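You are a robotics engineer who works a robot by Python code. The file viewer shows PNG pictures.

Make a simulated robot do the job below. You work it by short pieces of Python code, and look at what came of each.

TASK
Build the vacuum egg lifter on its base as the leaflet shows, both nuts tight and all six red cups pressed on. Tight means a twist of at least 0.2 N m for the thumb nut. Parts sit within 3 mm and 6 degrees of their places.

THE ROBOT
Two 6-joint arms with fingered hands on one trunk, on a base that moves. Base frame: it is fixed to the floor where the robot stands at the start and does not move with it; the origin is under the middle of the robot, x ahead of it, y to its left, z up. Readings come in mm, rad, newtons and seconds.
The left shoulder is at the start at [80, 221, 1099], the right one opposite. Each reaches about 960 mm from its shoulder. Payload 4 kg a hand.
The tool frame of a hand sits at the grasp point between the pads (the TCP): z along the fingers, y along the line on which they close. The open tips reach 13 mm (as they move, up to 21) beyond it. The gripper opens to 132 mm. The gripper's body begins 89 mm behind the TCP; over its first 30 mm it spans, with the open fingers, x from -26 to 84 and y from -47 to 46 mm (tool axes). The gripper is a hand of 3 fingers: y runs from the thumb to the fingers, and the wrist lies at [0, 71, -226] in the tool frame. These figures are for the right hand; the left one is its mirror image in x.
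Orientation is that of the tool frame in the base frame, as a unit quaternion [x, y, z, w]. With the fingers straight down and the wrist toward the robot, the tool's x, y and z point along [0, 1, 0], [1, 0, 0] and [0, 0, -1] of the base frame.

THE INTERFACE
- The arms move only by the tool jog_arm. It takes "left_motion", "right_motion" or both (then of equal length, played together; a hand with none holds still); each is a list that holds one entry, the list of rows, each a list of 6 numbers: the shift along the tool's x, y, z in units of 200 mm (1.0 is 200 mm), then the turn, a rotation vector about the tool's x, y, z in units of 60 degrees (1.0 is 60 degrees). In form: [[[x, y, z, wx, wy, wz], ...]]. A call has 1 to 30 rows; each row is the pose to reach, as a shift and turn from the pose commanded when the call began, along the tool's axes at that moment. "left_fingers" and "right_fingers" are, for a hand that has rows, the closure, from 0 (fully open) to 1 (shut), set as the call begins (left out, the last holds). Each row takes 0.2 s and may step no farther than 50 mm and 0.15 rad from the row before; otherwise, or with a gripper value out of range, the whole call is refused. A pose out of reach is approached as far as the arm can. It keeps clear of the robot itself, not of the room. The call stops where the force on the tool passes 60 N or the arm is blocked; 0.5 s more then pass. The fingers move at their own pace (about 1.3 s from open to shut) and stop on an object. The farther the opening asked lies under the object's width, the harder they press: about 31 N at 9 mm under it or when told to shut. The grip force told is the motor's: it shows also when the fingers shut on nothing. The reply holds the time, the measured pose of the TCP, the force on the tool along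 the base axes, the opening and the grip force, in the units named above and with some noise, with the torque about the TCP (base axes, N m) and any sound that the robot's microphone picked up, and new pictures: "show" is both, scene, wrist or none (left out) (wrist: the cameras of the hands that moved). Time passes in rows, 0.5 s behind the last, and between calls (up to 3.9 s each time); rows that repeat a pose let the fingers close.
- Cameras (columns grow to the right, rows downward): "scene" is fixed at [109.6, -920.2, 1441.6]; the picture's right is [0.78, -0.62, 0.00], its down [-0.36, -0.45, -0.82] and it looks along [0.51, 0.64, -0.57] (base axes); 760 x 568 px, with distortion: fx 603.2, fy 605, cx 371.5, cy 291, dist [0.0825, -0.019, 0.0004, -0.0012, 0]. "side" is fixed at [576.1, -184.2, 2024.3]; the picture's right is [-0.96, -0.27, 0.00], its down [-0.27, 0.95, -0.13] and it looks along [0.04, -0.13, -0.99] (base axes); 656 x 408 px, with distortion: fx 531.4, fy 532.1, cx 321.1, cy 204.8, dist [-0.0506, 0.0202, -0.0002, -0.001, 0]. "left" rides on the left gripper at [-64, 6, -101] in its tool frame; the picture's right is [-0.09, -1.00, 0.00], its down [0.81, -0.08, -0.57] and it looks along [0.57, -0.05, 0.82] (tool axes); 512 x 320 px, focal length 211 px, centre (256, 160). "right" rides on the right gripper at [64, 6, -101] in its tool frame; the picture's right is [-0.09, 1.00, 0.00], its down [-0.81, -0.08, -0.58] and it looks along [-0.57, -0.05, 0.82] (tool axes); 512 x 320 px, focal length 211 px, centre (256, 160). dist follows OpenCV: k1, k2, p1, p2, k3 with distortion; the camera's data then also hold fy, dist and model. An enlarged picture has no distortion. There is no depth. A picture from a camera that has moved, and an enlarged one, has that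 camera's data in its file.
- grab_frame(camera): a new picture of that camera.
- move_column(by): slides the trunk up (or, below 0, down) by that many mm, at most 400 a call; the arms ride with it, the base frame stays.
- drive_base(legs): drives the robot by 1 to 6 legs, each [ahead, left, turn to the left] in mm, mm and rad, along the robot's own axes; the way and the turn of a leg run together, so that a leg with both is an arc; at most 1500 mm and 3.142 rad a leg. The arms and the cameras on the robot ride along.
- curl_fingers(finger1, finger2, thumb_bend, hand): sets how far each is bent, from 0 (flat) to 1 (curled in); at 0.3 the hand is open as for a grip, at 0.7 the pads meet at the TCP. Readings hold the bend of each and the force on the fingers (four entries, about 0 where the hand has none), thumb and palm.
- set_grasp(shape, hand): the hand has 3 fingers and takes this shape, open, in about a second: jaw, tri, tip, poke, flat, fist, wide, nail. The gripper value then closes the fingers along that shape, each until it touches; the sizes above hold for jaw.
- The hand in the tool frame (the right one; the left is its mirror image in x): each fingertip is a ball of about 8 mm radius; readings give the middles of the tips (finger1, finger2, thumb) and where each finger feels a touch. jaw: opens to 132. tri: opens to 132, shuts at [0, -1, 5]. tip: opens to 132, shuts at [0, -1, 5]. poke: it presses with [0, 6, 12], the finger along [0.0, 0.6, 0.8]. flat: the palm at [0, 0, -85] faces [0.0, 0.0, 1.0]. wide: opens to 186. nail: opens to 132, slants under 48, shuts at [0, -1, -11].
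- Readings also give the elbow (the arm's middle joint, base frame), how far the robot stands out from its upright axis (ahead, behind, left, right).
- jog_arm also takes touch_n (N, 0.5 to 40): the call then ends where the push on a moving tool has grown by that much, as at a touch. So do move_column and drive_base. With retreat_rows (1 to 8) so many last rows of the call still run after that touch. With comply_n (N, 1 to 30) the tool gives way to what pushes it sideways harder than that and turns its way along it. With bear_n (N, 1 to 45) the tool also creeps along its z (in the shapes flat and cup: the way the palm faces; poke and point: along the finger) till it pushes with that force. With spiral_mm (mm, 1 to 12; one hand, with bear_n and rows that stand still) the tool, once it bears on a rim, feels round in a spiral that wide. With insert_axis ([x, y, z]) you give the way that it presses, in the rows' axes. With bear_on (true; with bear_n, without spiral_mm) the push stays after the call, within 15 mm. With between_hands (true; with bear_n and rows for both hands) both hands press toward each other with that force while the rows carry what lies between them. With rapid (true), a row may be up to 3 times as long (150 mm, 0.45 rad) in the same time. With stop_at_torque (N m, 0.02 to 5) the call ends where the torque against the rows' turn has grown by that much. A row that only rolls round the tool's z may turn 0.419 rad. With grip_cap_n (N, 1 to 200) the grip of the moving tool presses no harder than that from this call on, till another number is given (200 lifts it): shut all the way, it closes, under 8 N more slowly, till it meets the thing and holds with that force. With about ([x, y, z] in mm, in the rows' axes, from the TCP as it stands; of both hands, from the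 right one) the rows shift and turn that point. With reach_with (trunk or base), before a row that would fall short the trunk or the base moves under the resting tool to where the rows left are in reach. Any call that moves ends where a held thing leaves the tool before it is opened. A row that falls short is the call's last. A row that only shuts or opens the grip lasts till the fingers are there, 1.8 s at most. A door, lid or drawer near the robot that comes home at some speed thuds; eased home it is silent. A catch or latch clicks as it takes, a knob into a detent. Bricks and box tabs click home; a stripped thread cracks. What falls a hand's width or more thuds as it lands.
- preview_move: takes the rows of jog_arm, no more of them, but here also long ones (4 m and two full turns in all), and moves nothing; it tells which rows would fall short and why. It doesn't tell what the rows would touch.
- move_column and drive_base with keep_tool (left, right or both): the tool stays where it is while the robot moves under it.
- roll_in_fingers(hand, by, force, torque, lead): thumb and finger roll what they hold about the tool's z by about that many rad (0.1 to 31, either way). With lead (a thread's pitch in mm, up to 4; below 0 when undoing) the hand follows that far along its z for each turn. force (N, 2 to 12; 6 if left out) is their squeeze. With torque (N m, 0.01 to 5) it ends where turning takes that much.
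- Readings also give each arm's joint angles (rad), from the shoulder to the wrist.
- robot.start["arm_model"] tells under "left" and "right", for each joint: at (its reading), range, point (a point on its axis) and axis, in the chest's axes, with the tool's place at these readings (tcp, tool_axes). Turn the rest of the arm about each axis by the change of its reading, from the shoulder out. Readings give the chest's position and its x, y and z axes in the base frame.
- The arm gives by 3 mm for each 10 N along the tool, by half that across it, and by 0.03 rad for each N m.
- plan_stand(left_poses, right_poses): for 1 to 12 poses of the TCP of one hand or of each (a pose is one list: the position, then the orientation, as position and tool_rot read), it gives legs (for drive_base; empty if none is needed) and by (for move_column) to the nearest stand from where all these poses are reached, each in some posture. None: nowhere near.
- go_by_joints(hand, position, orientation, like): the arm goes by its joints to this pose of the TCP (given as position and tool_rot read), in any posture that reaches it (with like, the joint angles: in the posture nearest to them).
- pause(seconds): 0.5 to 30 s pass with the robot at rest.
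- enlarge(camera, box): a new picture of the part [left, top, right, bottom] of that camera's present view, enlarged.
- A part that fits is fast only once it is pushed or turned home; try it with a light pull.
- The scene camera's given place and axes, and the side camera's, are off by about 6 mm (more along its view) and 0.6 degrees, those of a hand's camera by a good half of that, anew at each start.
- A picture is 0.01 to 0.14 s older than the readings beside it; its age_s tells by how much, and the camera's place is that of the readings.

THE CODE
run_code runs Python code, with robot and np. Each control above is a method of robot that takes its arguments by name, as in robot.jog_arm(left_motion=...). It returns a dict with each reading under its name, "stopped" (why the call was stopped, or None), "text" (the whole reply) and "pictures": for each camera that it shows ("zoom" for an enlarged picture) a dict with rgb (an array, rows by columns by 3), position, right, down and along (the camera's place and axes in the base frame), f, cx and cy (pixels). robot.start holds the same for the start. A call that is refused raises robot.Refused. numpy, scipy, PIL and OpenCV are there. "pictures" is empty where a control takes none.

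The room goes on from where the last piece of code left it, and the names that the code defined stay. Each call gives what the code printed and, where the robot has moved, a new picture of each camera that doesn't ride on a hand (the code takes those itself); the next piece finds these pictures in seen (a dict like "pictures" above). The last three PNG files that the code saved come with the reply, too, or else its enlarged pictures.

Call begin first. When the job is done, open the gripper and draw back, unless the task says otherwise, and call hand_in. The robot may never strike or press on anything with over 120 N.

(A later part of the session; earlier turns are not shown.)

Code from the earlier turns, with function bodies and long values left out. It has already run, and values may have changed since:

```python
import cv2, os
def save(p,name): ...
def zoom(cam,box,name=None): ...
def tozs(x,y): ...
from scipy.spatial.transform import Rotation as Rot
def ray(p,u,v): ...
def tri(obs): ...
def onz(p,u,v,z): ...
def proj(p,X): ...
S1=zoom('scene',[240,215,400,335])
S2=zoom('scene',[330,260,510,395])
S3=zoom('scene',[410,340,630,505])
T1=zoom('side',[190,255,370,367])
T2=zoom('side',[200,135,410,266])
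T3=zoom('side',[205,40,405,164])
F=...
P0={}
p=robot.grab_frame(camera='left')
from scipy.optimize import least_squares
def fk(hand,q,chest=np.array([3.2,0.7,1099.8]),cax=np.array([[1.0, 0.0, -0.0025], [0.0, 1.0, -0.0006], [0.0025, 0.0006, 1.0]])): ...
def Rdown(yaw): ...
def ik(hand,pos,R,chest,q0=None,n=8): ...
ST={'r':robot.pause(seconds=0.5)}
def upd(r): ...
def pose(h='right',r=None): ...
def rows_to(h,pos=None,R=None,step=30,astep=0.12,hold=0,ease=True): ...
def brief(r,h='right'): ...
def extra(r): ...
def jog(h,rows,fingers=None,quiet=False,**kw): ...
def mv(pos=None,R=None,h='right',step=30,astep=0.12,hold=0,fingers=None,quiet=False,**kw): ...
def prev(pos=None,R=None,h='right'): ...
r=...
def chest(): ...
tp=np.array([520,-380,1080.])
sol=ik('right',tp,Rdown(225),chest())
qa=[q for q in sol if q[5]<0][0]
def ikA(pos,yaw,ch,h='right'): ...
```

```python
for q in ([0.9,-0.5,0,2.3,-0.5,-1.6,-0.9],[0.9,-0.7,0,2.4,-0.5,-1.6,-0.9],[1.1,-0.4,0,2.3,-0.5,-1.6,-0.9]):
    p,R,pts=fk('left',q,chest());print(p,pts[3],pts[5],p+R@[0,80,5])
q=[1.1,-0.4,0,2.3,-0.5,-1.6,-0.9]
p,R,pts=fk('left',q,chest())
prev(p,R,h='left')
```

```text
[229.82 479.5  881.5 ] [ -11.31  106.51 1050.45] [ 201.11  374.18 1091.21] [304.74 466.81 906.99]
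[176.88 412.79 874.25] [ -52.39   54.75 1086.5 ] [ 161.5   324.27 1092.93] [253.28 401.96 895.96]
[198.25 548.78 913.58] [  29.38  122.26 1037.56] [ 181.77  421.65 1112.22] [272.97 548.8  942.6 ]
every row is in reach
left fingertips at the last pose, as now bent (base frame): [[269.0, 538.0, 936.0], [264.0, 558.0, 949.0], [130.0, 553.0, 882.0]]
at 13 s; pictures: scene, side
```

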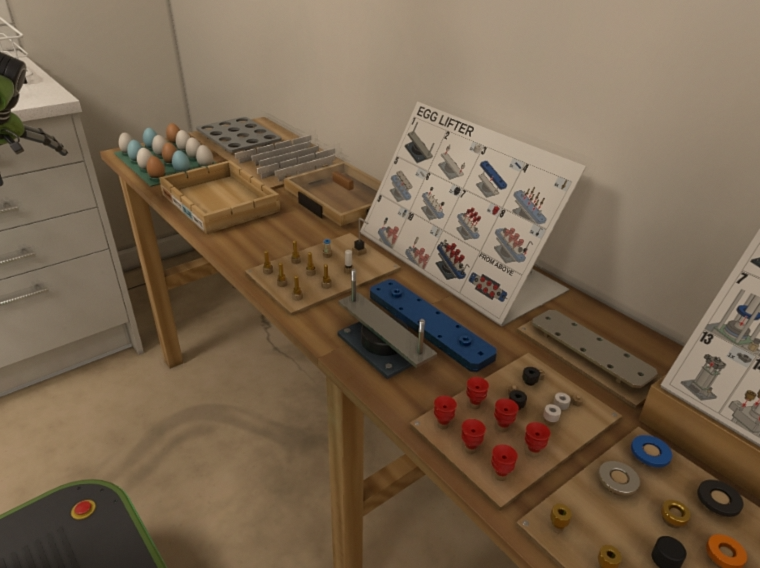

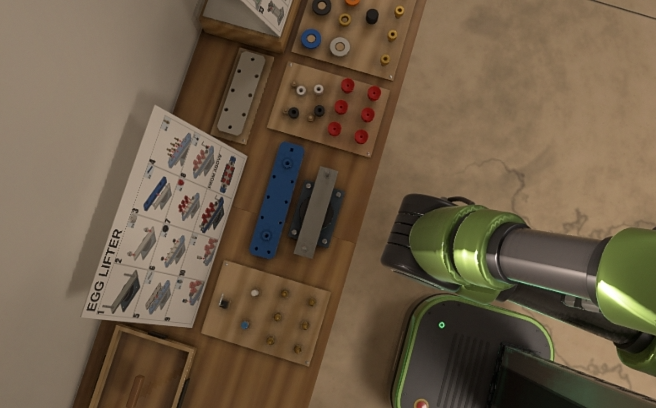

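```python
mv(p,R,h='left')
tp=np.array([500,-340,1050.])
qa=ikA(tp,200,chest());print(qa)
r=upd(robot.go_by_joints(hand='right',position=list(tp),orientation=list(Rot.from_matrix(Rdown(200)).as_quat()),like=list(qa)))
brief(r);print(r['right_joint angles'],r['stands out'],r['chest position'])
p=robot.grab_frame(camera='right');save(p['pictures']['right'],'a.png')
```

```text
l t14 p [197.5 546.6 916. ] yaw 358.1 z [ 356  554 -753] F [0.8, -0.1, -0.1] w 131.9 g 0.1  left joints allow a turn about the tool's z of: [0.349, -4.189]
[ 0.38  0.24  0.    2.18  0.46 -1.83  2.67]
r t23 p [ 500.6 -339.4 1051.7] yaw 200.1 z [   -3     0 -1000] F [0.9, -0.5, -0.5] w 132.0 g 0.3  
[0.386, 0.244, 0.0, 2.183, 0.463, -1.843, 2.667] [584.0, 290.0, 568.0, 429.0] [1.6, -0.2, 1398.4]
at 23 s; pictures: scene, side, a.png
```

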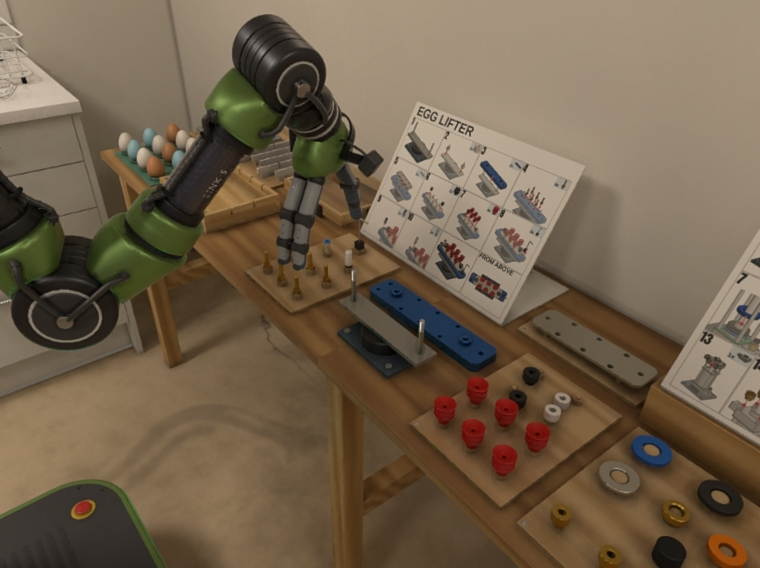

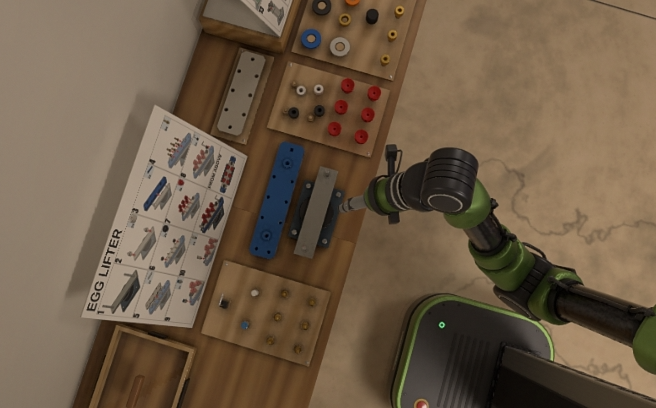

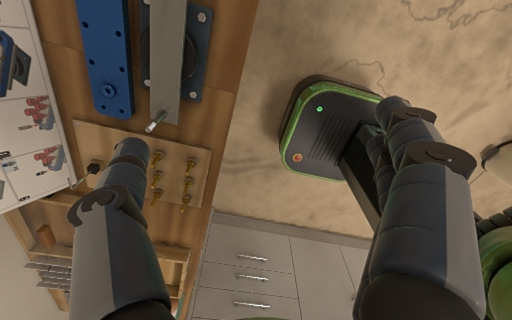

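```python
Z=[0,0,0,0,0,0]
SH={}
ims=[]
for s in ['jaw','tri','tip','nail']:
    upd(robot.set_grasp(shape=s,hand='right'))
    row=[]
    for c in [0.4,0.6,0.7,0.8,0.9,1.0]:
        r=jog('right',[Z,Z],fingers=c,quiet=True)
        SH[s,c]=(r['right_width'],r['right_fingertips'])
        print(s,c,r['right_width'],r['right_fingertips'],r['right_gripper_force'])
        if c in(0.8,1.0):
            a=robot.grab_frame(camera='right')['pictures']['right']['rgb']
            b=cv2.resize(zoom('scene',[270,150,390,280])['rgb'],(428,320))
            row+= [a,b]
    ims.append(np.hstack(row))
save(np.vstack(ims[:2]),'a.png');save(np.vstack(ims[2:]),'b.png')
```

```text
jaw 0.4 78.5 [[11.6, 46.9, 6.3], [-11.6, 46.9, 5.9], [0.1, -48.2, 3.2]] 0.0
jaw 0.6 51.8 [[12.2, 33.9, 4.6], [-11.3, 33.6, 4.9], [-0.5, -35.0, 3.9]] 0.0
jaw 0.7 38.5 [[12.1, 26.8, 5.2], [-12.0, 27.3, 4.8], [0.2, -28.8, 4.2]] 0.1
jaw 0.8 24.9 [[12.5, 20.6, 4.5], [-12.2, 20.7, 5.1], [-0.3, -22.2, 3.6]] 0.0
jaw 0.9 12.9 [[12.5, 13.5, 5.0], [-12.3, 13.4, 4.9], [-0.1, -13.9, 3.1]] 0.1
jaw 1.0 0.0 [[11.7, -0.2, 2.1], [-12.5, -0.1, 2.0], [0.4, 2.2, -0.6]] 30.4
tri 0.4 78.9 [[11.5, 46.8, 4.4], [-11.8, 47.0, 5.4], [0.4, -48.3, 3.5]] 0.1
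tri 0.6 51.5 [[11.9, 34.2, 4.5], [-11.6, 34.6, 4.6], [-0.1, -34.9, 3.8]] 0.0
tri 0.7 39.4 [[12.1, 27.4, 5.0], [-11.8, 26.9, 5.2], [0.5, -29.1, 3.9]] 0.0
tri 0.8 25.9 [[11.5, 20.7, 4.9], [-11.7, 19.5, 5.7], [0.7, -21.0, 4.4]] 0.0
tri 0.9 11.5 [[12.3, 15.5, 5.8], [-11.6, 14.9, 6.4], [0.8, -15.1, 3.6]] 0.0
tri 1.0 0.0 [[12.2, 0.3, 3.2], [-11.9, -0.2, 3.1], [-0.1, 1.7, 0.9]] 30.5
tip 0.4 78.1 [[12.0, 47.2, 6.1], [-11.9, 46.8, 6.5], [-0.2, -48.0, 4.0]] 0.1
tip 0.6 52.1 [[11.6, 34.4, 4.7], [-12.2, 34.0, 4.9], [0.3, -34.8, 4.6]] 0.1
tip 0.7 38.5 [[11.6, 27.0, 5.5], [-11.9, 27.3, 4.8], [0.2, -28.9, 4.3]] 0.0
tip 0.8 26.2 [[11.4, 20.7, 4.9], [-11.3, 21.5, 5.0], [0.4, -20.9, 4.2]] 0.2
tip 0.9 13.7 [[12.4, 13.6, 4.7], [-11.9, 13.7, 4.4], [0.1, -15.2, 4.0]] 0.1
tip 1.0 0.0 [[12.0, -1.9, 3.8], [-12.0, 0.0, 2.4], [-0.2, 1.7, 0.7]] 30.4
nail 0.4 79.7 [[12.1, 47.4, 6.1], [-12.5, 47.2, 5.9], [0.7, -47.6, 5.3]] 0.0
nail 0.6 53.6 [[12.3, 32.1, -7.3], [-11.8, 32.8, -7.0], [-0.3, -33.0, -8.0]] 0.0
nail 0.7 39.2 [[12.0, 28.7, -10.7], [-11.7, 27.2, -11.1], [0.3, -29.4, -11.9]] 0.0
nail 0.8 26.2 [[12.7, 21.6, -11.1], [-12.4, 21.2, -10.7], [0.2, -22.3, -11.7]] 0.0
nail 0.9 13.5 [[11.6, 15.2, -10.7], [-11.6, 14.0, -10.8], [0.1, -16.1, -12.0]] 0.1
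nail 1.0 0.1 [[12.3, 0.5, -14.1], [-11.8, 1.1, -12.7], [-0.1, 0.5, -17.9]] 31.0
at 61 s; pictures: scene, side, a.png, b.png
```

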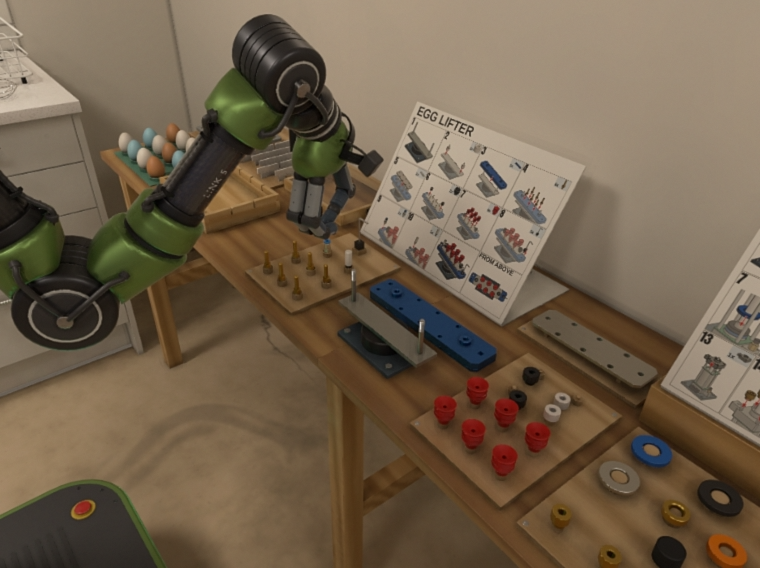

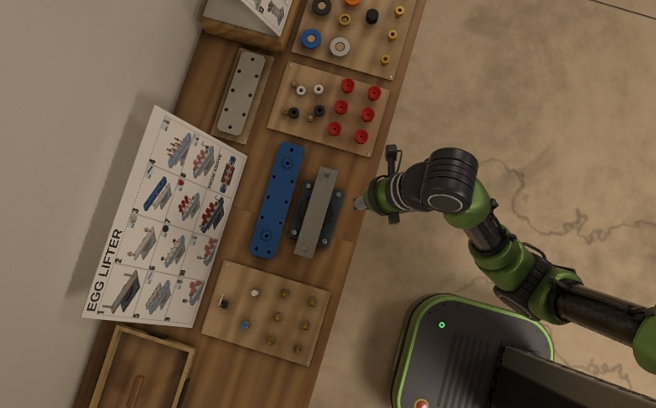

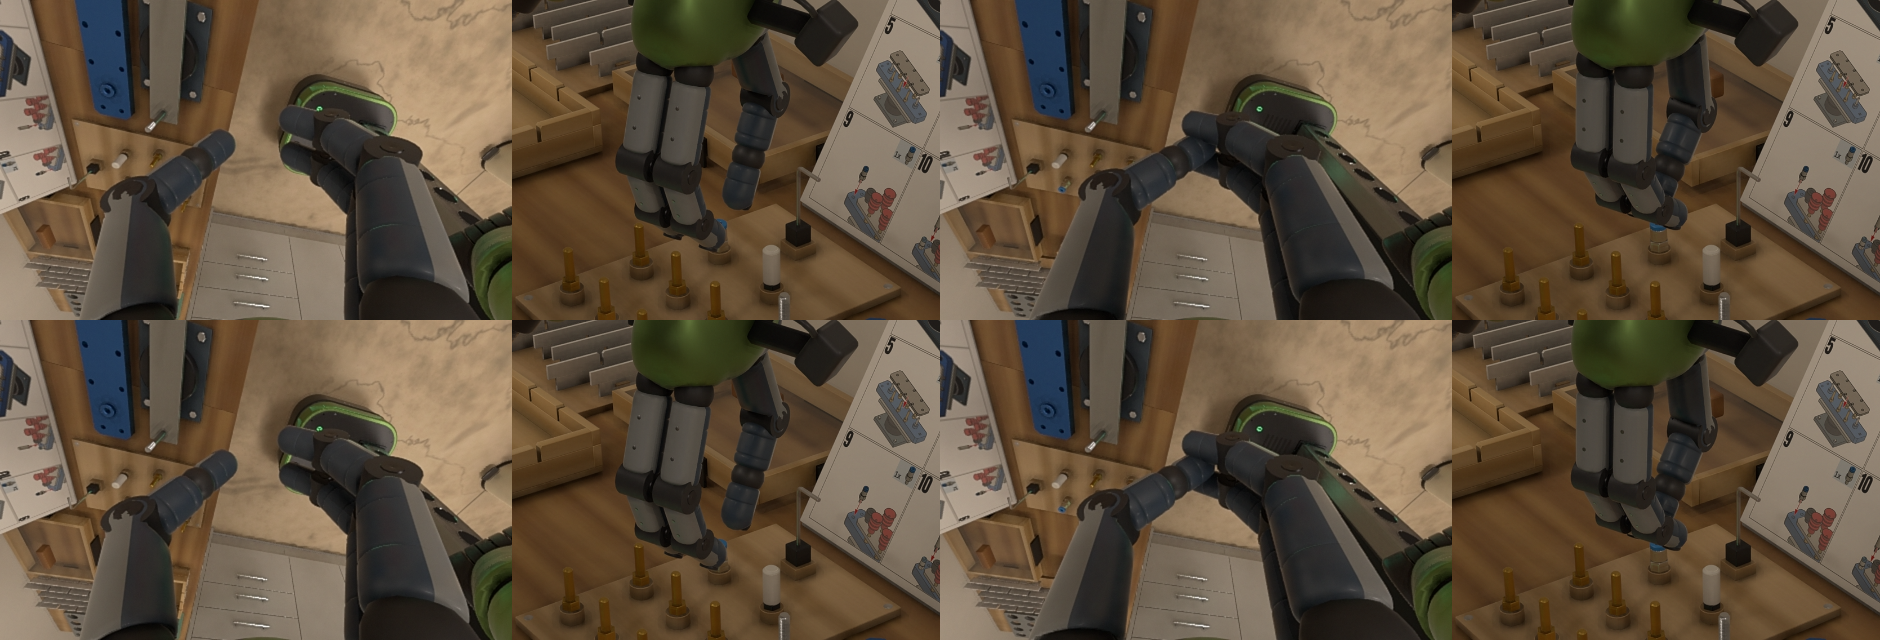

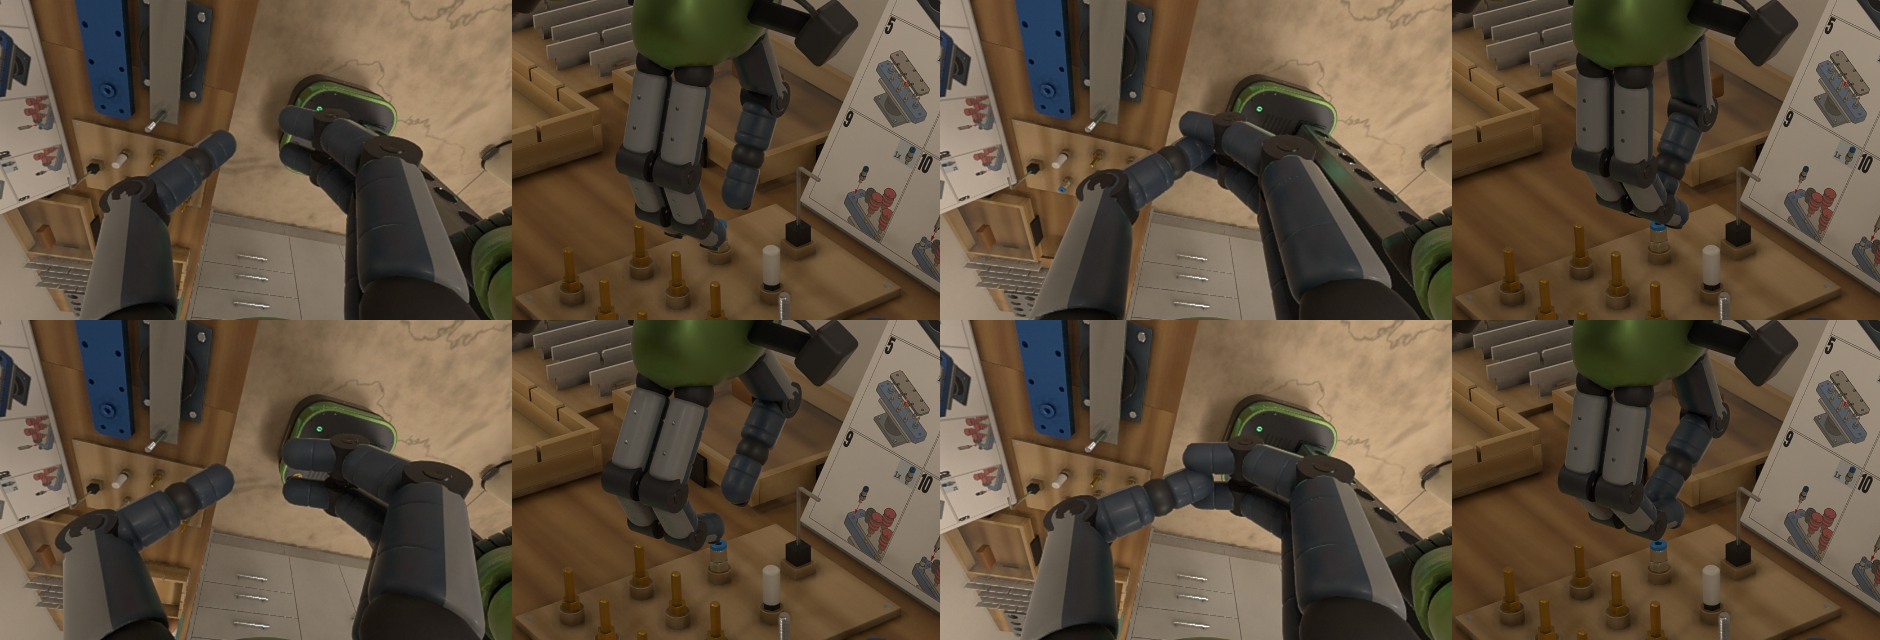

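```python
upd(robot.set_grasp(shape='jaw',hand='right'))
r=upd(robot.drive_base(legs=[[125,0,0]]));brief(r);print(r['robot x, y, heading'],r['chest position'],r['chest axes'])
r=upd(robot.move_column(by=30));brief(r)
mv([622,-380,960],Rdown(190),hold=2)
p=robot.grab_frame(camera='right')['pictures']['right'];save(p,'a.png')
z=zoom('right',[128,0,384,160],'b.png');print({k:v for k,v in z.items() if k!='rgb'},z['rgb'].shape)
```

```text
r t66 p [ 623.2 -341.9 1050.7] yaw 200.0 z [   -3     0 -1000] F [-0.5, 0.0, 0.0] w 131.2 g 0.1  
[124.6, -0.3, 0.003] [126.1, -1.0, 1397.3] [[1.0, -0.0024, -0.0006], [0.0024, 1.0, 0.0003], [0.0006, -0.0003, 1.0]]
r t67 p [ 623.3 -341.2 1079.4] yaw 200.0 z [   -3     0 -1000] F [0.0, 0.1, 0.2] w 131.2 g 0.1  
r t68 p [ 622.2 -380.6  961.5] yaw 190.1 z [   -3    -3 -1000] F [0.15, -0.32, -0.58] w 131.2 g 0.1  right joints allow a turn about the tool's z of: [0.349, -1.047]
{'position': array([ 628.9, -443.1, 1061.8]), 'right': array([-1.  , -0.08,  0.  ]), 'down': array([-0.07,  0.82,  0.57]), 'along': array([-0.05,  0.57, -0.82]), 'f': 422.8, 'cx': 256.0, 'cy': 320.0, 'age_s': 0.054} (320, 512, 3)
at 68 s; pictures: scene, side, a.png, b.png
```

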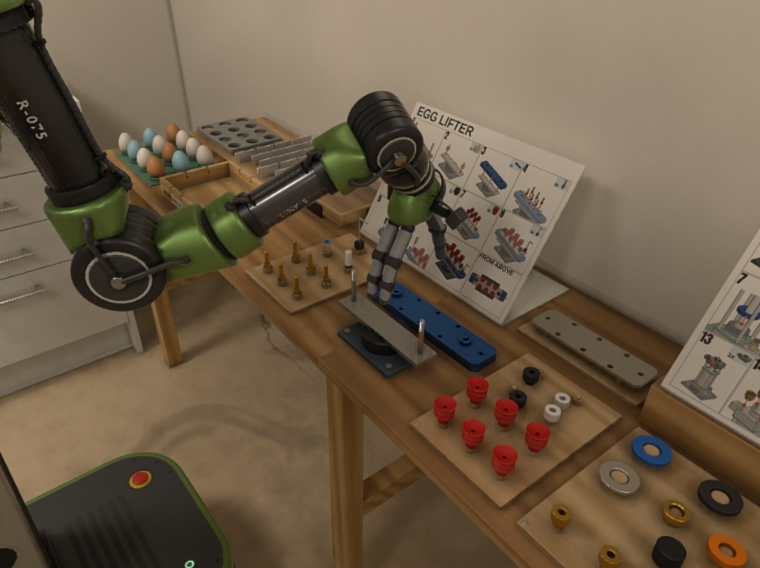

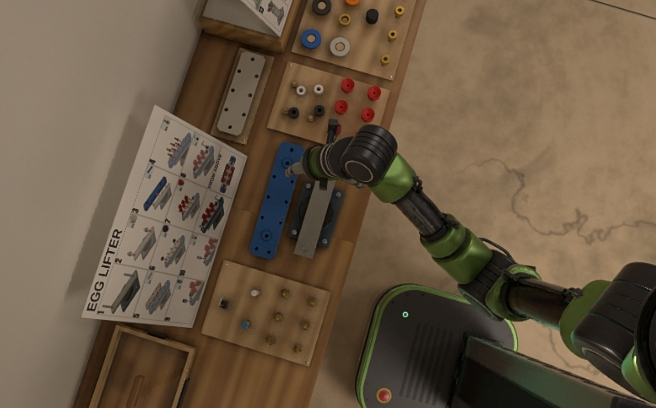

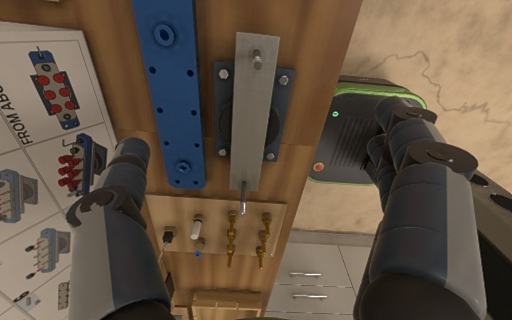

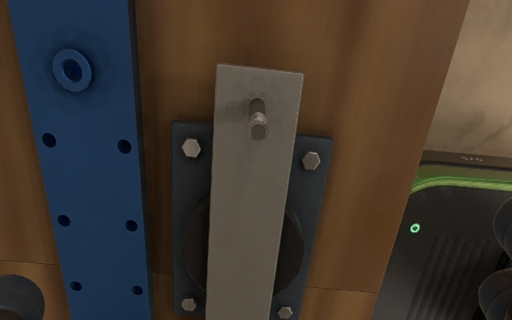

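```python
CAL={c:np.zeros(6) for c in ['right','left','scene','side']}
SIZE={'right':(512,320),'left':(512,320),'scene':(760,568),'side':(656,408)}
def corr(p,cam,c=None):
    c=CAL[cam] if c is None else c
    Rc=np.stack([p['right'],p['down'],p['along']],1)
    U,_,Vt=np.linalg.svd(Rc);Rc=U@Vt
    R2=Rc@Rot.from_rotvec(c[3:6]).as_matrix()
    q=dict(p);q['position']=np.array(p['position'])+Rc@c[:3];q['right'],q['down'],q['along']=R2[:,0],R2[:,1],R2[:,2];q['raw']=p;q['cam']=cam
    return q
FIX={'scene':seen['scene'],'side':seen['side']}
print({k:v for k,v in FIX['scene'].items() if k!='rgb'})
def frame(cam='right'):
    p=robot.grab_frame(camera=cam)['pictures'][cam];return corr(p,cam)
def pix(p,X):
    uv=proj(p,X)
    if p.get('dist') is not None:
        k1,k2,p1,p2,k3=p['dist'];fy=p.get('fy',p['f'])
        x=(uv[...,0]-p['cx'])/p['f'];y=(uv[...,1]-p['cy'])/fy;r2=x*x+y*y;g=1+k1*r2+k2*r2*r2
        uv=np.stack([p['cx']+p['f']*x*g,p['cy']+fy*y*g],-1)
    return uv
def look(X,cam='right',k=6,fr=None):
    if fr is None: fr=corr(FIX[cam],cam) if cam in FIX else frame(cam)
    u,v=pix(fr,X);W,H=SIZE[cam];w,h=W/k,H/k
    if not(0<u<W and 0<v<H): return None
    l=np.clip(u-w/2,0,W-w);t=np.clip(v-h/2,0,H-h)
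    return corr(zoom(cam,[round(l),round(t),round(l+w),round(t+h)]),cam)
def tile(ims,n=3,name='a.png'):
    ims=[i['rgb'] if isinstance(i,dict) else i for i in ims]
    H=max(i.shape[0] for i in ims);W=max(i.shape[1] for i in ims)
    out=np.zeros((H*((len(ims)+n-1)//n),W*min(n,len(ims)),3),np.uint8)
    for j,i in enumerate(ims): out[j//n*H:j//n*H+i.shape[0],j%n*W:j%n*W+i.shape[1]]=i
    save(out,name)
fr=frame()
HB=['blue a1','blue a3','blue b1','blue b2','blue b3','blue h1']
zs=[look(P0[k],fr=fr) for k in HB];tile(zs)
print([proj(z,P0[k]) for z,k in zip(zs,HB)])
```

```text
{'position': array([ 109.6, -920.2, 1441.6]), 'right': array([ 0.78, -0.62,  0.  ]), 'down': array([-0.36, -0.45, -0.82]), 'along': array([ 0.51,  0.64, -0.57]), 'f': 603.2, 'cx': 371.5, 'cy': 291.0, 'fy': 605.0, 'dist': array([ 0.08, -0.02,  0.  , -0.  ,  0.  ]), 'model': 'radial', 'age_s': 0.033}
[array([256.99, 159.91]), array([256.02, 159.38]), array([255.74, 159.97]), array([256.57, 160.75]), array([254.45, 159.79]), array([255.24, 160.5 ])]
at 68 s; pictures: a.png
```

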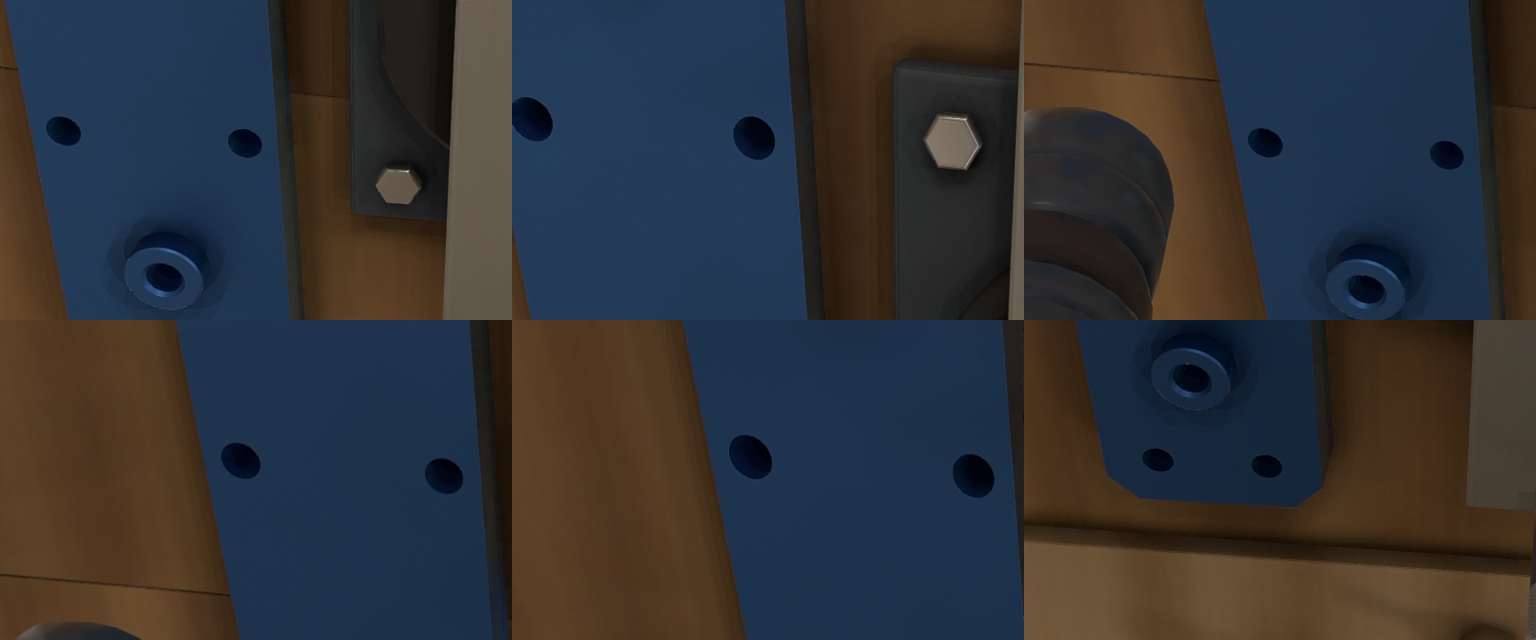

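```python
from scipy import ndimage as ndi
from scipy.signal import fftconvolve
def ortho(p,X0,half,res=0.1):
    n=int(half/res);g=np.arange(-n,n+1)*res
    # picture: up = +x, left = +y
    XX=X0[0]-g[:,None]+0*g[None,:];YY=X0[1]-g[None,:]+0*g[:,None]
    uv=pix(p,np.stack([XX,YY,np.full_like(XX,X0[2])],-1))-0.5*PXO
    im=cv2.remap(p['rgb'],uv[...,0].astype(np.float32),uv[...,1].astype(np.float32),cv2.INTER_CUBIC,borderMode=cv2.BORDER_REPLICATE)
    return im,n,res
PXO=1
def circ(p,X0,r,search=6,dr=0.6,sign=0,res=0.1,sig=0.2,chan=None,arc=None):
    X0=np.array(X0,float)
    im,n,res=ortho(p,X0,r+dr+search+2,res)
    f=im.astype(float)
    g=np.log(f.mean(2)+8) if chan is None else chan(f)
    gy=ndi.gaussian_filter(g,sig/res,order=(1,0));gx=ndi.gaussian_filter(g,sig/res,order=(0,1))
    mag=np.hypot(gx,gy);cap=np.percentile(mag,97);s=np.minimum(1,cap/(mag+1e-9));gxs,gys=gx*s,gy*s
    best=None
    for rr in np.arange(r-dr,r+dr+1e-6,0.2):
        m=int((rr+.6)/res);yy,xx=np.mgrid[-m:m+1,-m:m+1];d=np.hypot(xx,yy)+1e-9
        w=np.exp(-((d*res-rr)/.2)**2/2);w/=w.sum()
        if sign: sc=-sign*(fftconvolve(gxs,w*xx/d,'same')+fftconvolve(gys,w*yy/d,'same'))
        else:
            mm=np.hypot(gxs,gys)+1e-9
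            sc=fftconvolve((gxs**2-gys**2)/mm,w*(xx**2-yy**2)/d**2,'same')+fftconvolve(2*gxs*gys/mm,w*2*xx*yy/d**2,'same')
        Y,Xg=np.mgrid[:sc.shape[0],:sc.shape[1]];sc[np.hypot(Y-n,Xg-n)*res>search]=-9
        i=np.unravel_index(sc.argmax(),sc.shape)
        if best is None or sc[i]>best[0]: best=(sc[i],i[1],i[0],rr/res)
    _,cx,cy,rp=best
    th=np.linspace(0,2*np.pi,90,endpoint=False)
    for it in range(2):
        t=np.arange(-.6,.6001,.03)/res
        xs=cx+(rp+t[None])*np.cos(th)[:,None];ys=cy+(rp+t[None])*np.sin(th)[:,None]
        gr=ndi.map_coordinates(gx,[ys,xs],order=1)*np.cos(th)[:,None]+ndi.map_coordinates(gy,[ys,xs],order=1)*np.sin(th)[:,None]
        gr=gr*sign if sign else np.abs(gr)
        j=gr.argmax(1);a=np.arange(len(th));px,py,w=xs[a,j],ys[a,j],np.maximum(gr[a,j],0);w=np.sqrt(np.minimum(w/(np.median(w)+1e-9),1))*((j>0)&(j<len(t)-1))
        s=least_squares(lambda v:(np.hypot(px-v[0],py-v[1])-v[2])*w*res,[cx,cy,rp],loss='cauchy',f_scale=.1);cx,cy,rp=s.x
    X=X0+np.array([-(cy-n)*res,-(cx-n)*res,0])
    inl=float(np.mean((np.abs(np.hypot(px-cx,py-cy)-rp)*res<.2)&(w>.4)))
    vis=im.copy();cv2.circle(vis,(int(cx*16),int(cy*16)),int(rp*16),(0,255,0),1,cv2.LINE_AA,4)
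    return dict(X=X,r=rp*res,inl=inl,uv=proj(p,X),p=p,vis=vis)
P0['blue a2']=(P0['blue a1']+P0['blue a3'])/2
HB=['blue a1','blue a2','blue a3','blue b1','blue b2','blue b3','blue h1','blue h2']
cs=[circ(z,P0[k],4.3,8,sign=1) for z,k in zip(zs,['blue a1','blue a3','blue b1','blue b2','blue b3','blue h1'])]
for c in cs: print(c['X'],c['r'],c['inl'])
tile([c['vis'] for c in cs],6)
```

```text
[ 700.66 -278.46  798.66] 4.034308896842119 1.0
[ 701.02 -377.26  797.79] 4.054144536660848 1.0
[ 744.44 -278.04  798.23] 4.03785860467971 1.0
[ 744.47 -327.67  798.21] 4.043823295779616 1.0
[ 744.88 -377.02  797.35] 4.072569549434937 1.0
[ 707.41 -206.33  799.06] 4.1030564021389315 1.0
at 68 s; pictures: a.png
```

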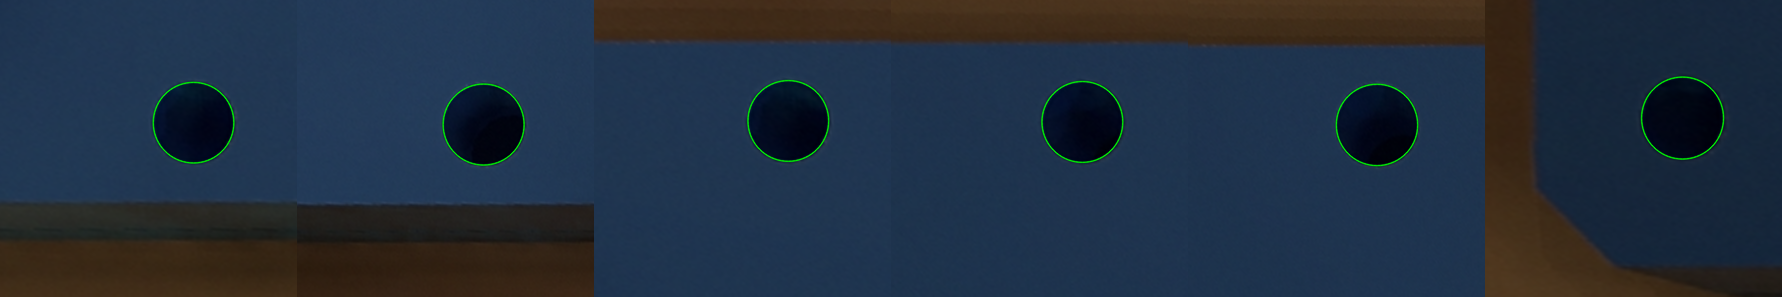

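```python
print([tri([(FIX['scene'],*a),(FIX['side'],*b)])[0] for a,b in [((418,103),(82,318)),((585,165),(156,106)),((503,323),(246,157)),((360,233),(192,326))]])
OBS=[]
PW={k:np.array([P0[k][0]+2.5,P0[k][1]-4,798.]) for k in HB}
def gather(cam='right',keys=HB,k=5):
    fr=frame(cam) if cam in('right','left') else None;n=0
    for key in keys:
        z=look(PW[key],cam,k,fr)
        if z is None: continue
        c=circ(z,PW[key],4.1,8 if cam=='right' else 12,dr=.4,sign=1)
        if c['inl']>.85 and abs(c['r']-4.05)<.35:
            raw={a:b for a,b in z['raw'].items() if a!='rgb'}
            OBS.append((cam,key,raw,c['uv'],ST['r']['clock']));n+=1
    print('got',n)
def Rt(yaw,ax=0,ay=0): return Rdown(yaw)@Rot.from_rotvec(np.radians([ax,ay,0])).as_matrix()
def safe(pos,R):
    r=robot.preview_move(right_motion=[[list(map(float,x)) for x in rows_to('right',pos,R,45,.14)]])
    if 'fall short' in r['text']: print(r['text'].split('\n')[0]);return False
    return True
gather()
for pos,R in [([680,-380,930],Rt(190)),([680,-330,930],Rt(225)),([660,-330,940],Rt(255)),([660,-340,1000],Rt(230)),([680,-400,940],Rt(205,0,20)),([680,-330,940],Rt(205,0,-20)),([660,-360,950],Rt(205,20,0)),([660,-360,950],Rt(205,-15,0))]:
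    if safe(pos,R):
        mv(pos,R,hold=3);gather()
```

```text
[array([ 972.56,    5.96, 1043.63]), array([ 967.76, -407.94, 1044.17]), array([ 823.4 , -403.96,  784.02]), array([824.33,   7.79, 785.52])]
got 8
r t69 p [ 679.6 -377.3  929.7] yaw 189.7 z [    1     4 -1000] F [0.62, 0.63, -0.27] w 131.2 g 0.1  right joints allow a turn about the tool's z of: [0.349, -1.222]
got 8
r t71 p [ 680.2 -333.4  929.4] yaw 225.3 z [    1    -7 -1000] F [-0.1, 0.25, -0.08] w 131.2 g 0.1  right joints allow a turn about the tool's z of: [0.873, -0.698]
got 7
r t73 p [ 659.7 -328.6  940.5] yaw 254.7 z [    1     4 -1000] F [0.02, 0.47, -0.18] w 131.2 g 0.1  right joints allow a turn about the tool's z of: [1.396, 0.0]
got 6
r t74 p [ 661.4 -340.   999. ] yaw 230.0 z [    3     1 -1000] F [-0.01, 0.03, 0.14] w 131.2 g 0.0  right joints allow a turn about the tool's z of: [0.873, -0.349]
got 7
r t76 p [ 679.3 -401.7  940.5] yaw 205.4 z [ 147 -310 -939] F [0.21, -0.58, 0.02] w 131.2 g 0.1  right joints allow a turn about the tool's z of: [0.524, -1.222]
got 8
r t78 p [ 679.4 -329.8  942.5] yaw 204.9 z [-149  312 -938] F [-0.01, 0.18, -0.42] w 131.2 g 0.1  right joints allow a turn about the tool's z of: [0.349, -0.873]
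got 6
r t80 p [ 660.6 -358.5  949. ] yaw 204.9 z [ 313  143 -939] F [-0.2, -0.02, 0.64] w 131.2 g 0.1  right joints allow a turn about the tool's z of: [0.698, -1.047]
got 8
r t82 p [ 659.5 -359.6  948.9] yaw 204.8 z [-235 -109 -966] F [-0.12, -0.01, -0.14] w 131.2 g 0.1  right joints allow a turn about the tool's z of: [0.524, -0.698]
got 7
at 82 s; pictures: scene, side, 194_zoom.png, 195_zoom.png, 196_zoom.png
```

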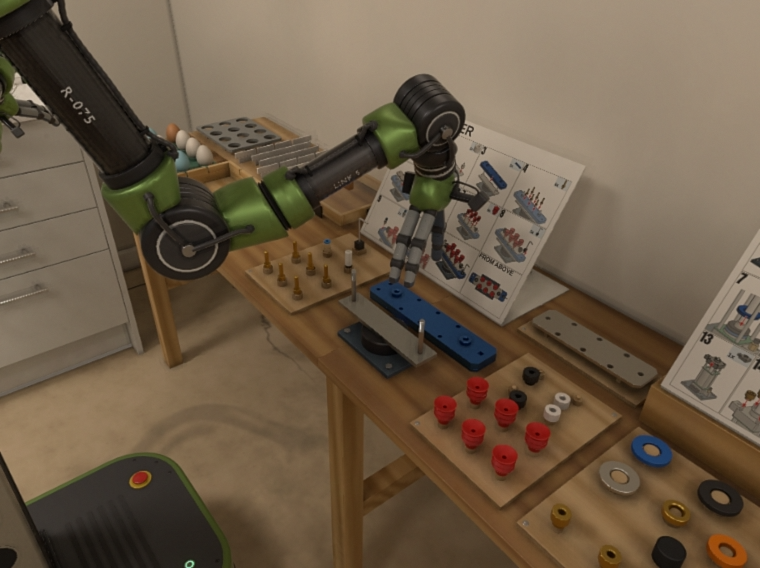

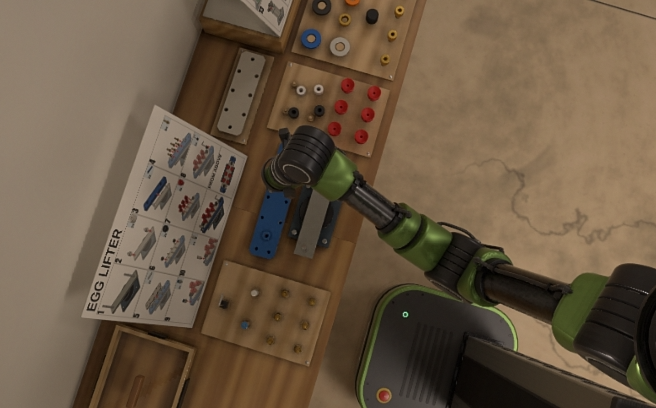

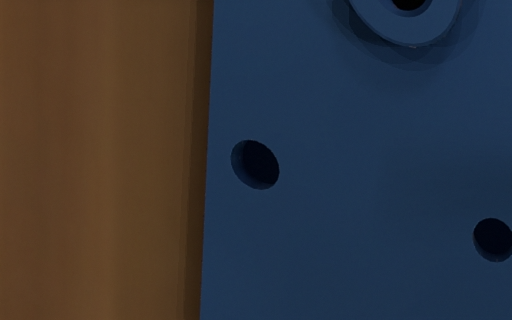

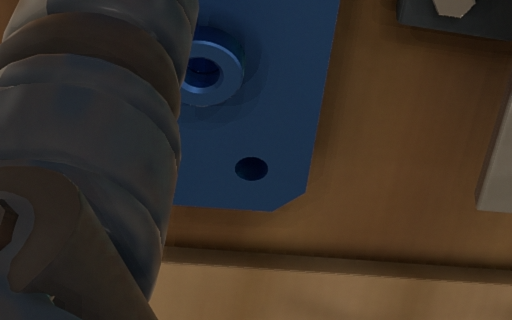

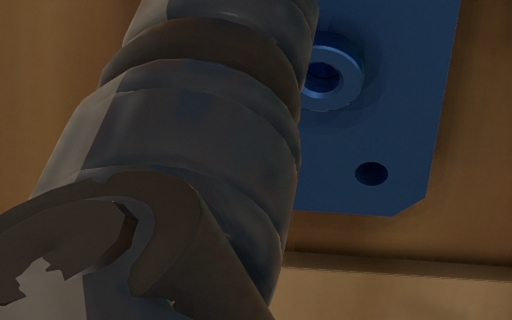

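```python
def bundle(obs,cams=('right',),prior=True):
    keys=sorted({o[1] for o in obs})
    x0=np.r_[np.concatenate([CAL[c] for c in cams]),np.concatenate([PW[k] for k in keys])]
    nc=6*len(cams)
    def res(x):
        out=[]
        for cam,key,raw,uv,t in obs:
            c=x[6*cams.index(cam):6*cams.index(cam)+6] if cam in cams else CAL[cam]
            p=corr(raw,cam,c);X=x[nc+3*keys.index(key):nc+3*keys.index(key)+3]
            out.append((proj(p,X)-uv)*((X-p['position'])@p['along'])/p['f'])
        pr=[x[6*i:6*i+6]/np.array([4,4,6,.01,.01,.01])*.2 for i in range(len(cams))]
        return np.concatenate(out+pr)
    s=least_squares(res,x0,loss='soft_l1',f_scale=.5,x_scale='jac')
    e=res(s.x)[:2*len(obs)].reshape(-1,2)
    return {c:s.x[6*i:6*i+6] for i,c in enumerate(cams)},{k:s.x[nc+3*i:nc+3*i+3] for i,k in enumerate(keys)},e,s
cal,pts,e,s=bundle(OBS)
print(cal['right'][:3],np.degrees(cal['right'][3:]),e.std(0))
for k in pts: print(k,pts[k])
ts=np.array([o[4] for o in OBS])
for t in np.unique(ts): print(t,e[ts==t].mean(0),e[ts==t].std(0))
print(np.sqrt(np.diag(np.linalg.inv(s.jac.T@s.jac)))[:9]*.3)
```

```text
[-1.74  2.43 -0.56] [-0.09  0.28  0.39] [0.26 0.6 ]
blue a1 [ 700.75 -274.92  799.34]
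blue a2 [ 700.81 -324.57  799.01]
blue a3 [ 700.82 -374.36  799.13]
blue b1 [ 744.45 -275.    799.28]
blue b2 [ 744.33 -324.84  799.52]
blue b3 [ 744.42 -374.53  799.39]
blue h1 [ 707.59 -202.9   800.18]
blue h2 [ 737.24 -203.17  800.21]
68.1 [0.06 1.06] [0.12 0.06]
69.4 [ 0.15 -0.59] [0.06 0.07]
71.3 [-0.48 -0.24] [0.14 0.07]
73.0 [0.24 0.84] [0.06 0.11]
74.5 [-0.06 -0.79] [0.11 0.12]
76.3 [-0.3   0.31] [0.16 0.05]
78.3 [-0.12  0.27] [0.07 0.07]
79.9 [ 0.15 -0.04] [0.12 0.17]
82.0 [ 0.23 -0.34] [0.12 0.09]
[0.59 0.6  0.32 0.   0.   0.   0.29 0.44 0.82]
at 82 s; pictures: none, as the robot has not moved
```

```python
CAL['right']=cal['right'];PW.update(pts)
mv([660,-340,960],Rt(235))
if safe([610,-150,900],Rt(240)):
    mv([620,-150,960],Rt(240));mv([610,-150,900],Rt(240),hold=3)
fr=frame()
V1={k:look(P0[k]+[2,0,-22],k=5,fr=fr) for k in ['stem1','stem2','stem3','stem4','stem5','stem6','fitting','silencer']}
tile([fr]+[v for v in V1.values() if v],3)
```

```text
r t83 p [ 659.  -340.2  959.3] yaw 235.2 z [   -2     1 -1000] F [0.0, -0.2, 0.0] w 131.2 g 0.0  right joints allow a turn about the tool's z of: [1.047, -0.349]
r t85 p [ 621.1 -149.9  959. ] yaw 239.9 z [   -4    -7 -1000] F [-0.7, 0.7, -1.1] w 131.2 g 0.1  right joints allow a turn about the tool's z of: [0.698, -0.524]
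r t86 p [ 610.3 -151.1  901.9] yaw 239.9 z [    4     1 -1000] F [0.1, -0.11, -0.43] w 131.2 g 0.1  right joints allow a turn about the tool's z of: [0.698, -0.873]
at 87 s; pictures: scene, side, a.png
```

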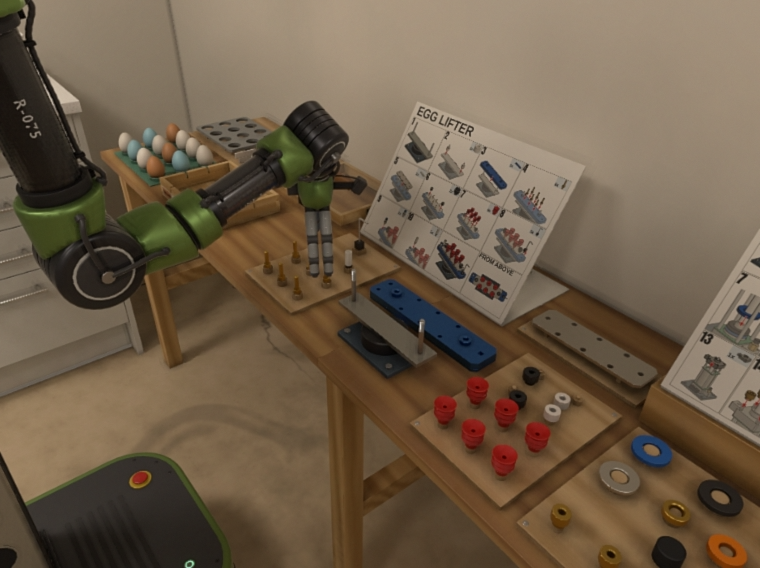

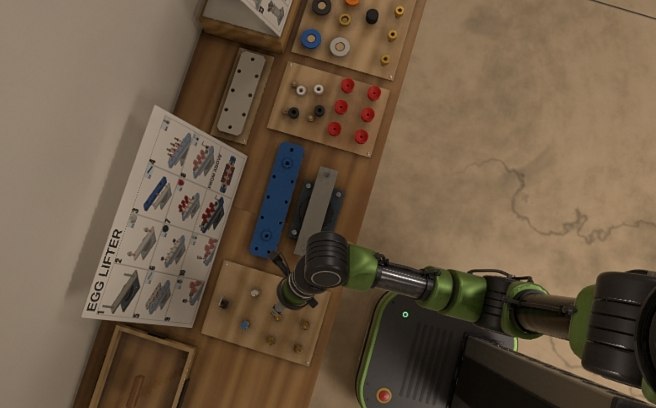

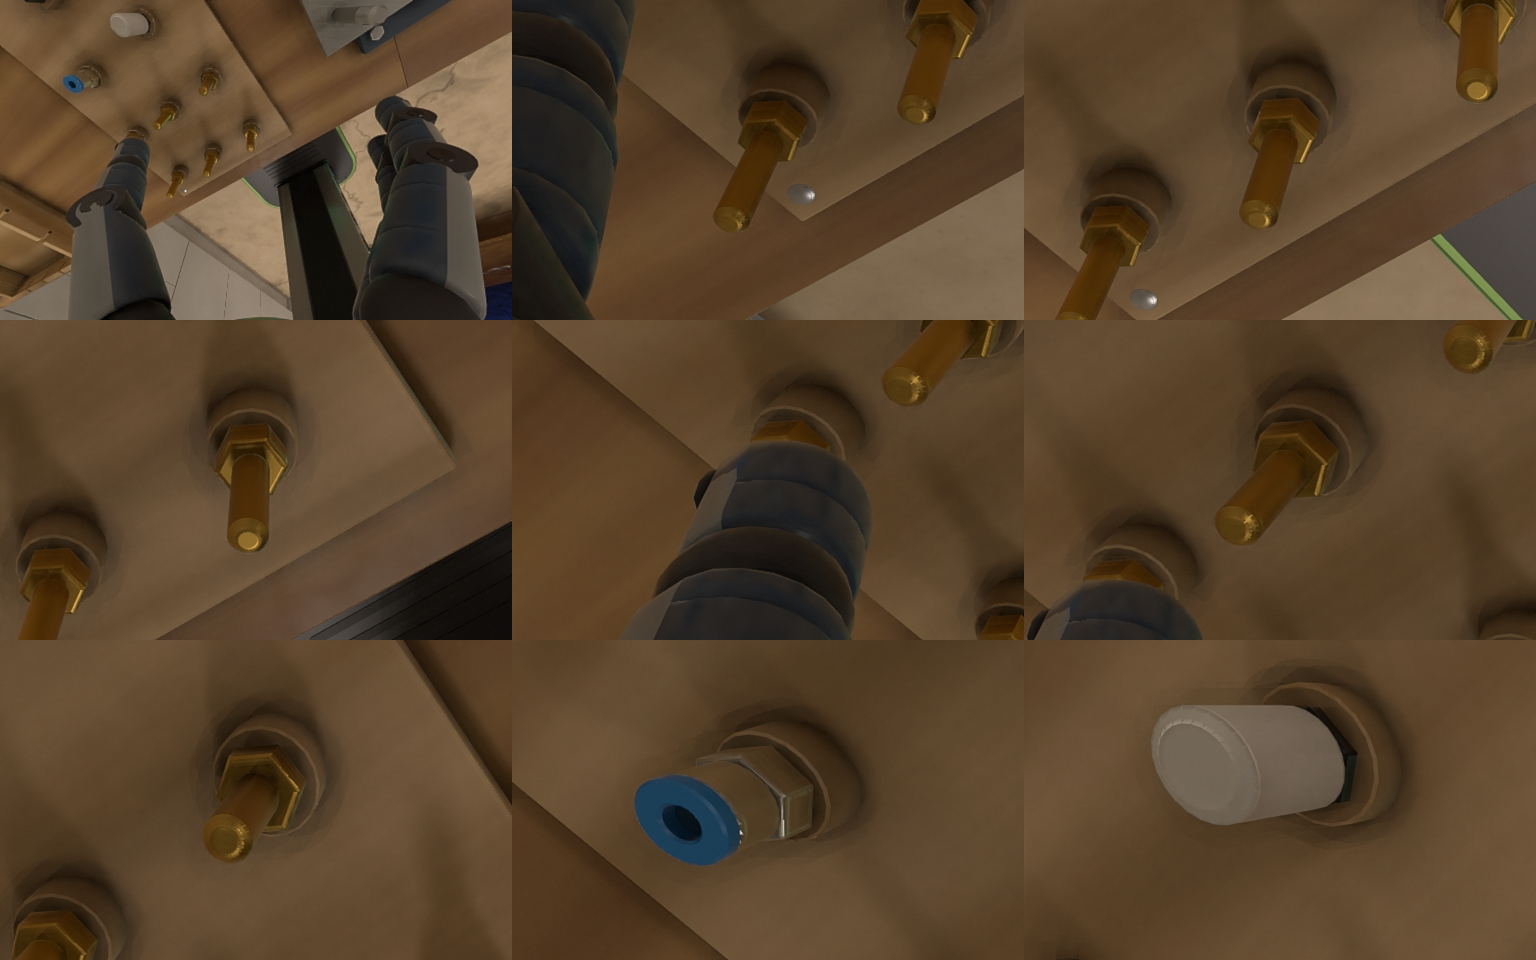

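```python
for cam in FIX:
    z=zoom(cam,[300,150,400,250]); f=dict(FIX[cam])
    for k in('position','right','down','along'): f[k]=z[k]
    FIX[cam]=f
FIX['scene']['dist']=[0.0825,-0.019,0,0,0];FIX['side']['dist']=[-0.0506,0.0202,0,0,0]
n0=len(OBS)
gather('scene',k=6);gather('side',k=6)
cal,pts,e,s=bundle(OBS,('right','scene','side'))
for c in cal: print(c,cal[c][:3],np.degrees(cal[c][3:]))
print(e[n0:].T)
CAL.update(cal);PW.update(pts)
def side_view(p,X0,hw=20,z0=-30,z1=30,res=0.1,grid=True):
    X0=np.array(X0,float);d=X0-p['position'];d[2]=0;d/=np.linalg.norm(d);rt=np.array([d[1],-d[0],0])
    s=np.arange(-hw,hw+1e-6,res);zz=np.arange(z1,z0-1e-6,-res)
    X=X0+s[None,:,None]*rt+zz[:,None,None]*np.array([0,0,1.])
    uv=pix(p,X)-.5
    im=cv2.remap(p['rgb'],uv[...,0].astype(np.float32),uv[...,1].astype(np.float32),cv2.INTER_CUBIC)
    im=(255*(im/255.)**.7).astype(np.uint8)
    if grid:
        for zt in range(int(np.ceil((X0[2]+z0)/5))*5,int(X0[2]+z1)+1,5):
            y=int(round((X0[2]+z1-zt)/res));cv2.line(im,(0,y),(12,y),(0,255,0),1);cv2.line(im,(im.shape[1]//2-3,y),(im.shape[1]//2+3,y),(0,255,0),1)
            if zt%10==0: cv2.putText(im,str(zt),(14,y+4),0,.4,(0,255,0),1)
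        for st in range(-int(hw)//5*5,int(hw)+1,5):
            x=int(round((st+hw)/res));cv2.line(im,(x,0),(x,10),(0,255,0),1);cv2.line(im,(x,im.shape[0]-10),(x,im.shape[0]),(0,255,0),1)
    return im
S1c,S2c,S3c=[corr(s,'scene') for s in(S1,S2,S3)];T1c,T2c,T3c=[corr(s,'side') for s in(T1,T2,T3)]
mp={id(S1):S1c,id(S2):S2c,id(S3):S3c,id(T1):T1c,id(T2):T2c,id(T3):T3c}
P1={}
for k,o in F.items():
    X,er=tri([(mp[id(a[0])],a[1]+.5,a[2]+.5) for a in o]);P1[k]=X;print(k,X,er)
```

```text
got 7
got 7
right [-1.72  2.51 -0.58] [-0.07  0.28  0.4 ]
scene [ 0.53 -0.76  1.47] [ 0.04  0.32 -0.14]
side [-0.16  0.43  4.44] [-0.07 -0.01  0.36]
[[-0.02  0.01 -0.01 -0.03  0.01 -0.    0.03 -0.   -0.01 -0.01  0.01  0.01 -0.01  0.03]
 [ 0.04 -0.01 -0.01 -0.03 -0.   -0.06  0.06  0.04  0.09  0.02  0.06 -0.05 -0.06 -0.1 ]]
studL top [ 627.85 -229.79  888.  ] [1.77, 1.77]
studR top [ 625.33 -403.71  886.24] [1.63, 1.63]
studR base [ 624.66 -405.73  824.06] [0.72, 0.72]
bar c1 [ 602.93 -422.23  823.55] [0.16, 0.16]
bar c2 [ 645.2  -422.58  823.01] [0.49, 0.49]
bar c3 [ 606.39 -214.47  823.94] [0.86, 0.86]
bar c4 [ 649.31 -214.75  823.16] [1.15, 1.15]
blue bossL [ 722.49 -237.14  806.98] [0.53, 0.53]
blue bossR [ 722.18 -412.46  807.05] [0.36, 0.36]
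blue sq [ 722.35 -446.92  798.76] [0.29, 0.29]
blue h1 [ 707.54 -202.53  799.5 ] [0.09, 0.09]
blue h2 [ 737.05 -202.46  799.33] [0.68, 0.68]
blue a1 [ 700.89 -274.9   799.21] [0.09, 0.09]
blue a3 [ 700.86 -374.24  798.57] [0.28, 0.28]
blue b1 [ 744.26 -274.74  799.1 ] [0.39, 0.39]
blue b2 [ 744.1  -324.57  799.2 ] [0.41, 0.41]
blue b3 [ 744.52 -374.07  798.47] [0.36, 0.36]
nut1 [ 740.99 -532.82  810.5 ] [0.12, 0.12]
nut2 [ 684.14 -554.07  810.71] [0.3, 0.3]
sp1 [ 739.99 -592.07  801.74] [0.1, 0.1]
sp2 [ 699.17 -603.01  811.89] [0.2, 0.2]
cup1 [ 637.35 -515.3   825.1 ] [0.47, 0.47]
cup2 [ 572.51 -513.98  826.36] [0.42, 0.42]
cup3 [ 636.04 -569.69  825.39] [0.59, 0.59]
cup4 [ 571.5  -568.25  825.78] [0.48, 0.48]
cup5 [ 634.47 -624.48  825.48] [0.35, 0.35]
cup6 [ 570.37 -622.85  825.81] [0.39, 0.39]
tray2 screw [ 545.72 -488.35  789.8 ] [0.61, 0.61]
tray2 screw2 [ 784.57 -651.64  788.05] [0.24, 0.24]
stem1 [582.89 -12.51 838.13] [0.26, 0.26]
stem2 [581.9  -66.23 838.09] [0.28, 0.28]
stem3 [ 580.99 -121.11  837.97] [0.24, 0.24]
stem4 [648.33 -12.79 836.81] [0.06, 0.06]
stem5 [646.64 -67.62 837.55] [0.05, 0.05]
stem6 [ 645.88 -123.01  837.96] [0.46, 0.46]
fitting [710.82 -32.63 825.34] [0.71, 0.71]
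silencer [ 709.43 -107.65  837.31] [0.09, 0.09]
tray1 screw [556.36  12.18 792.23] [0.33, 0.33]
tray1 screw2 [ 794.76 -150.32  789.65] [0.37, 0.37]
at 87 s; pictures: 227_zoom.png, 228_zoom.png, 229_zoom.png
```

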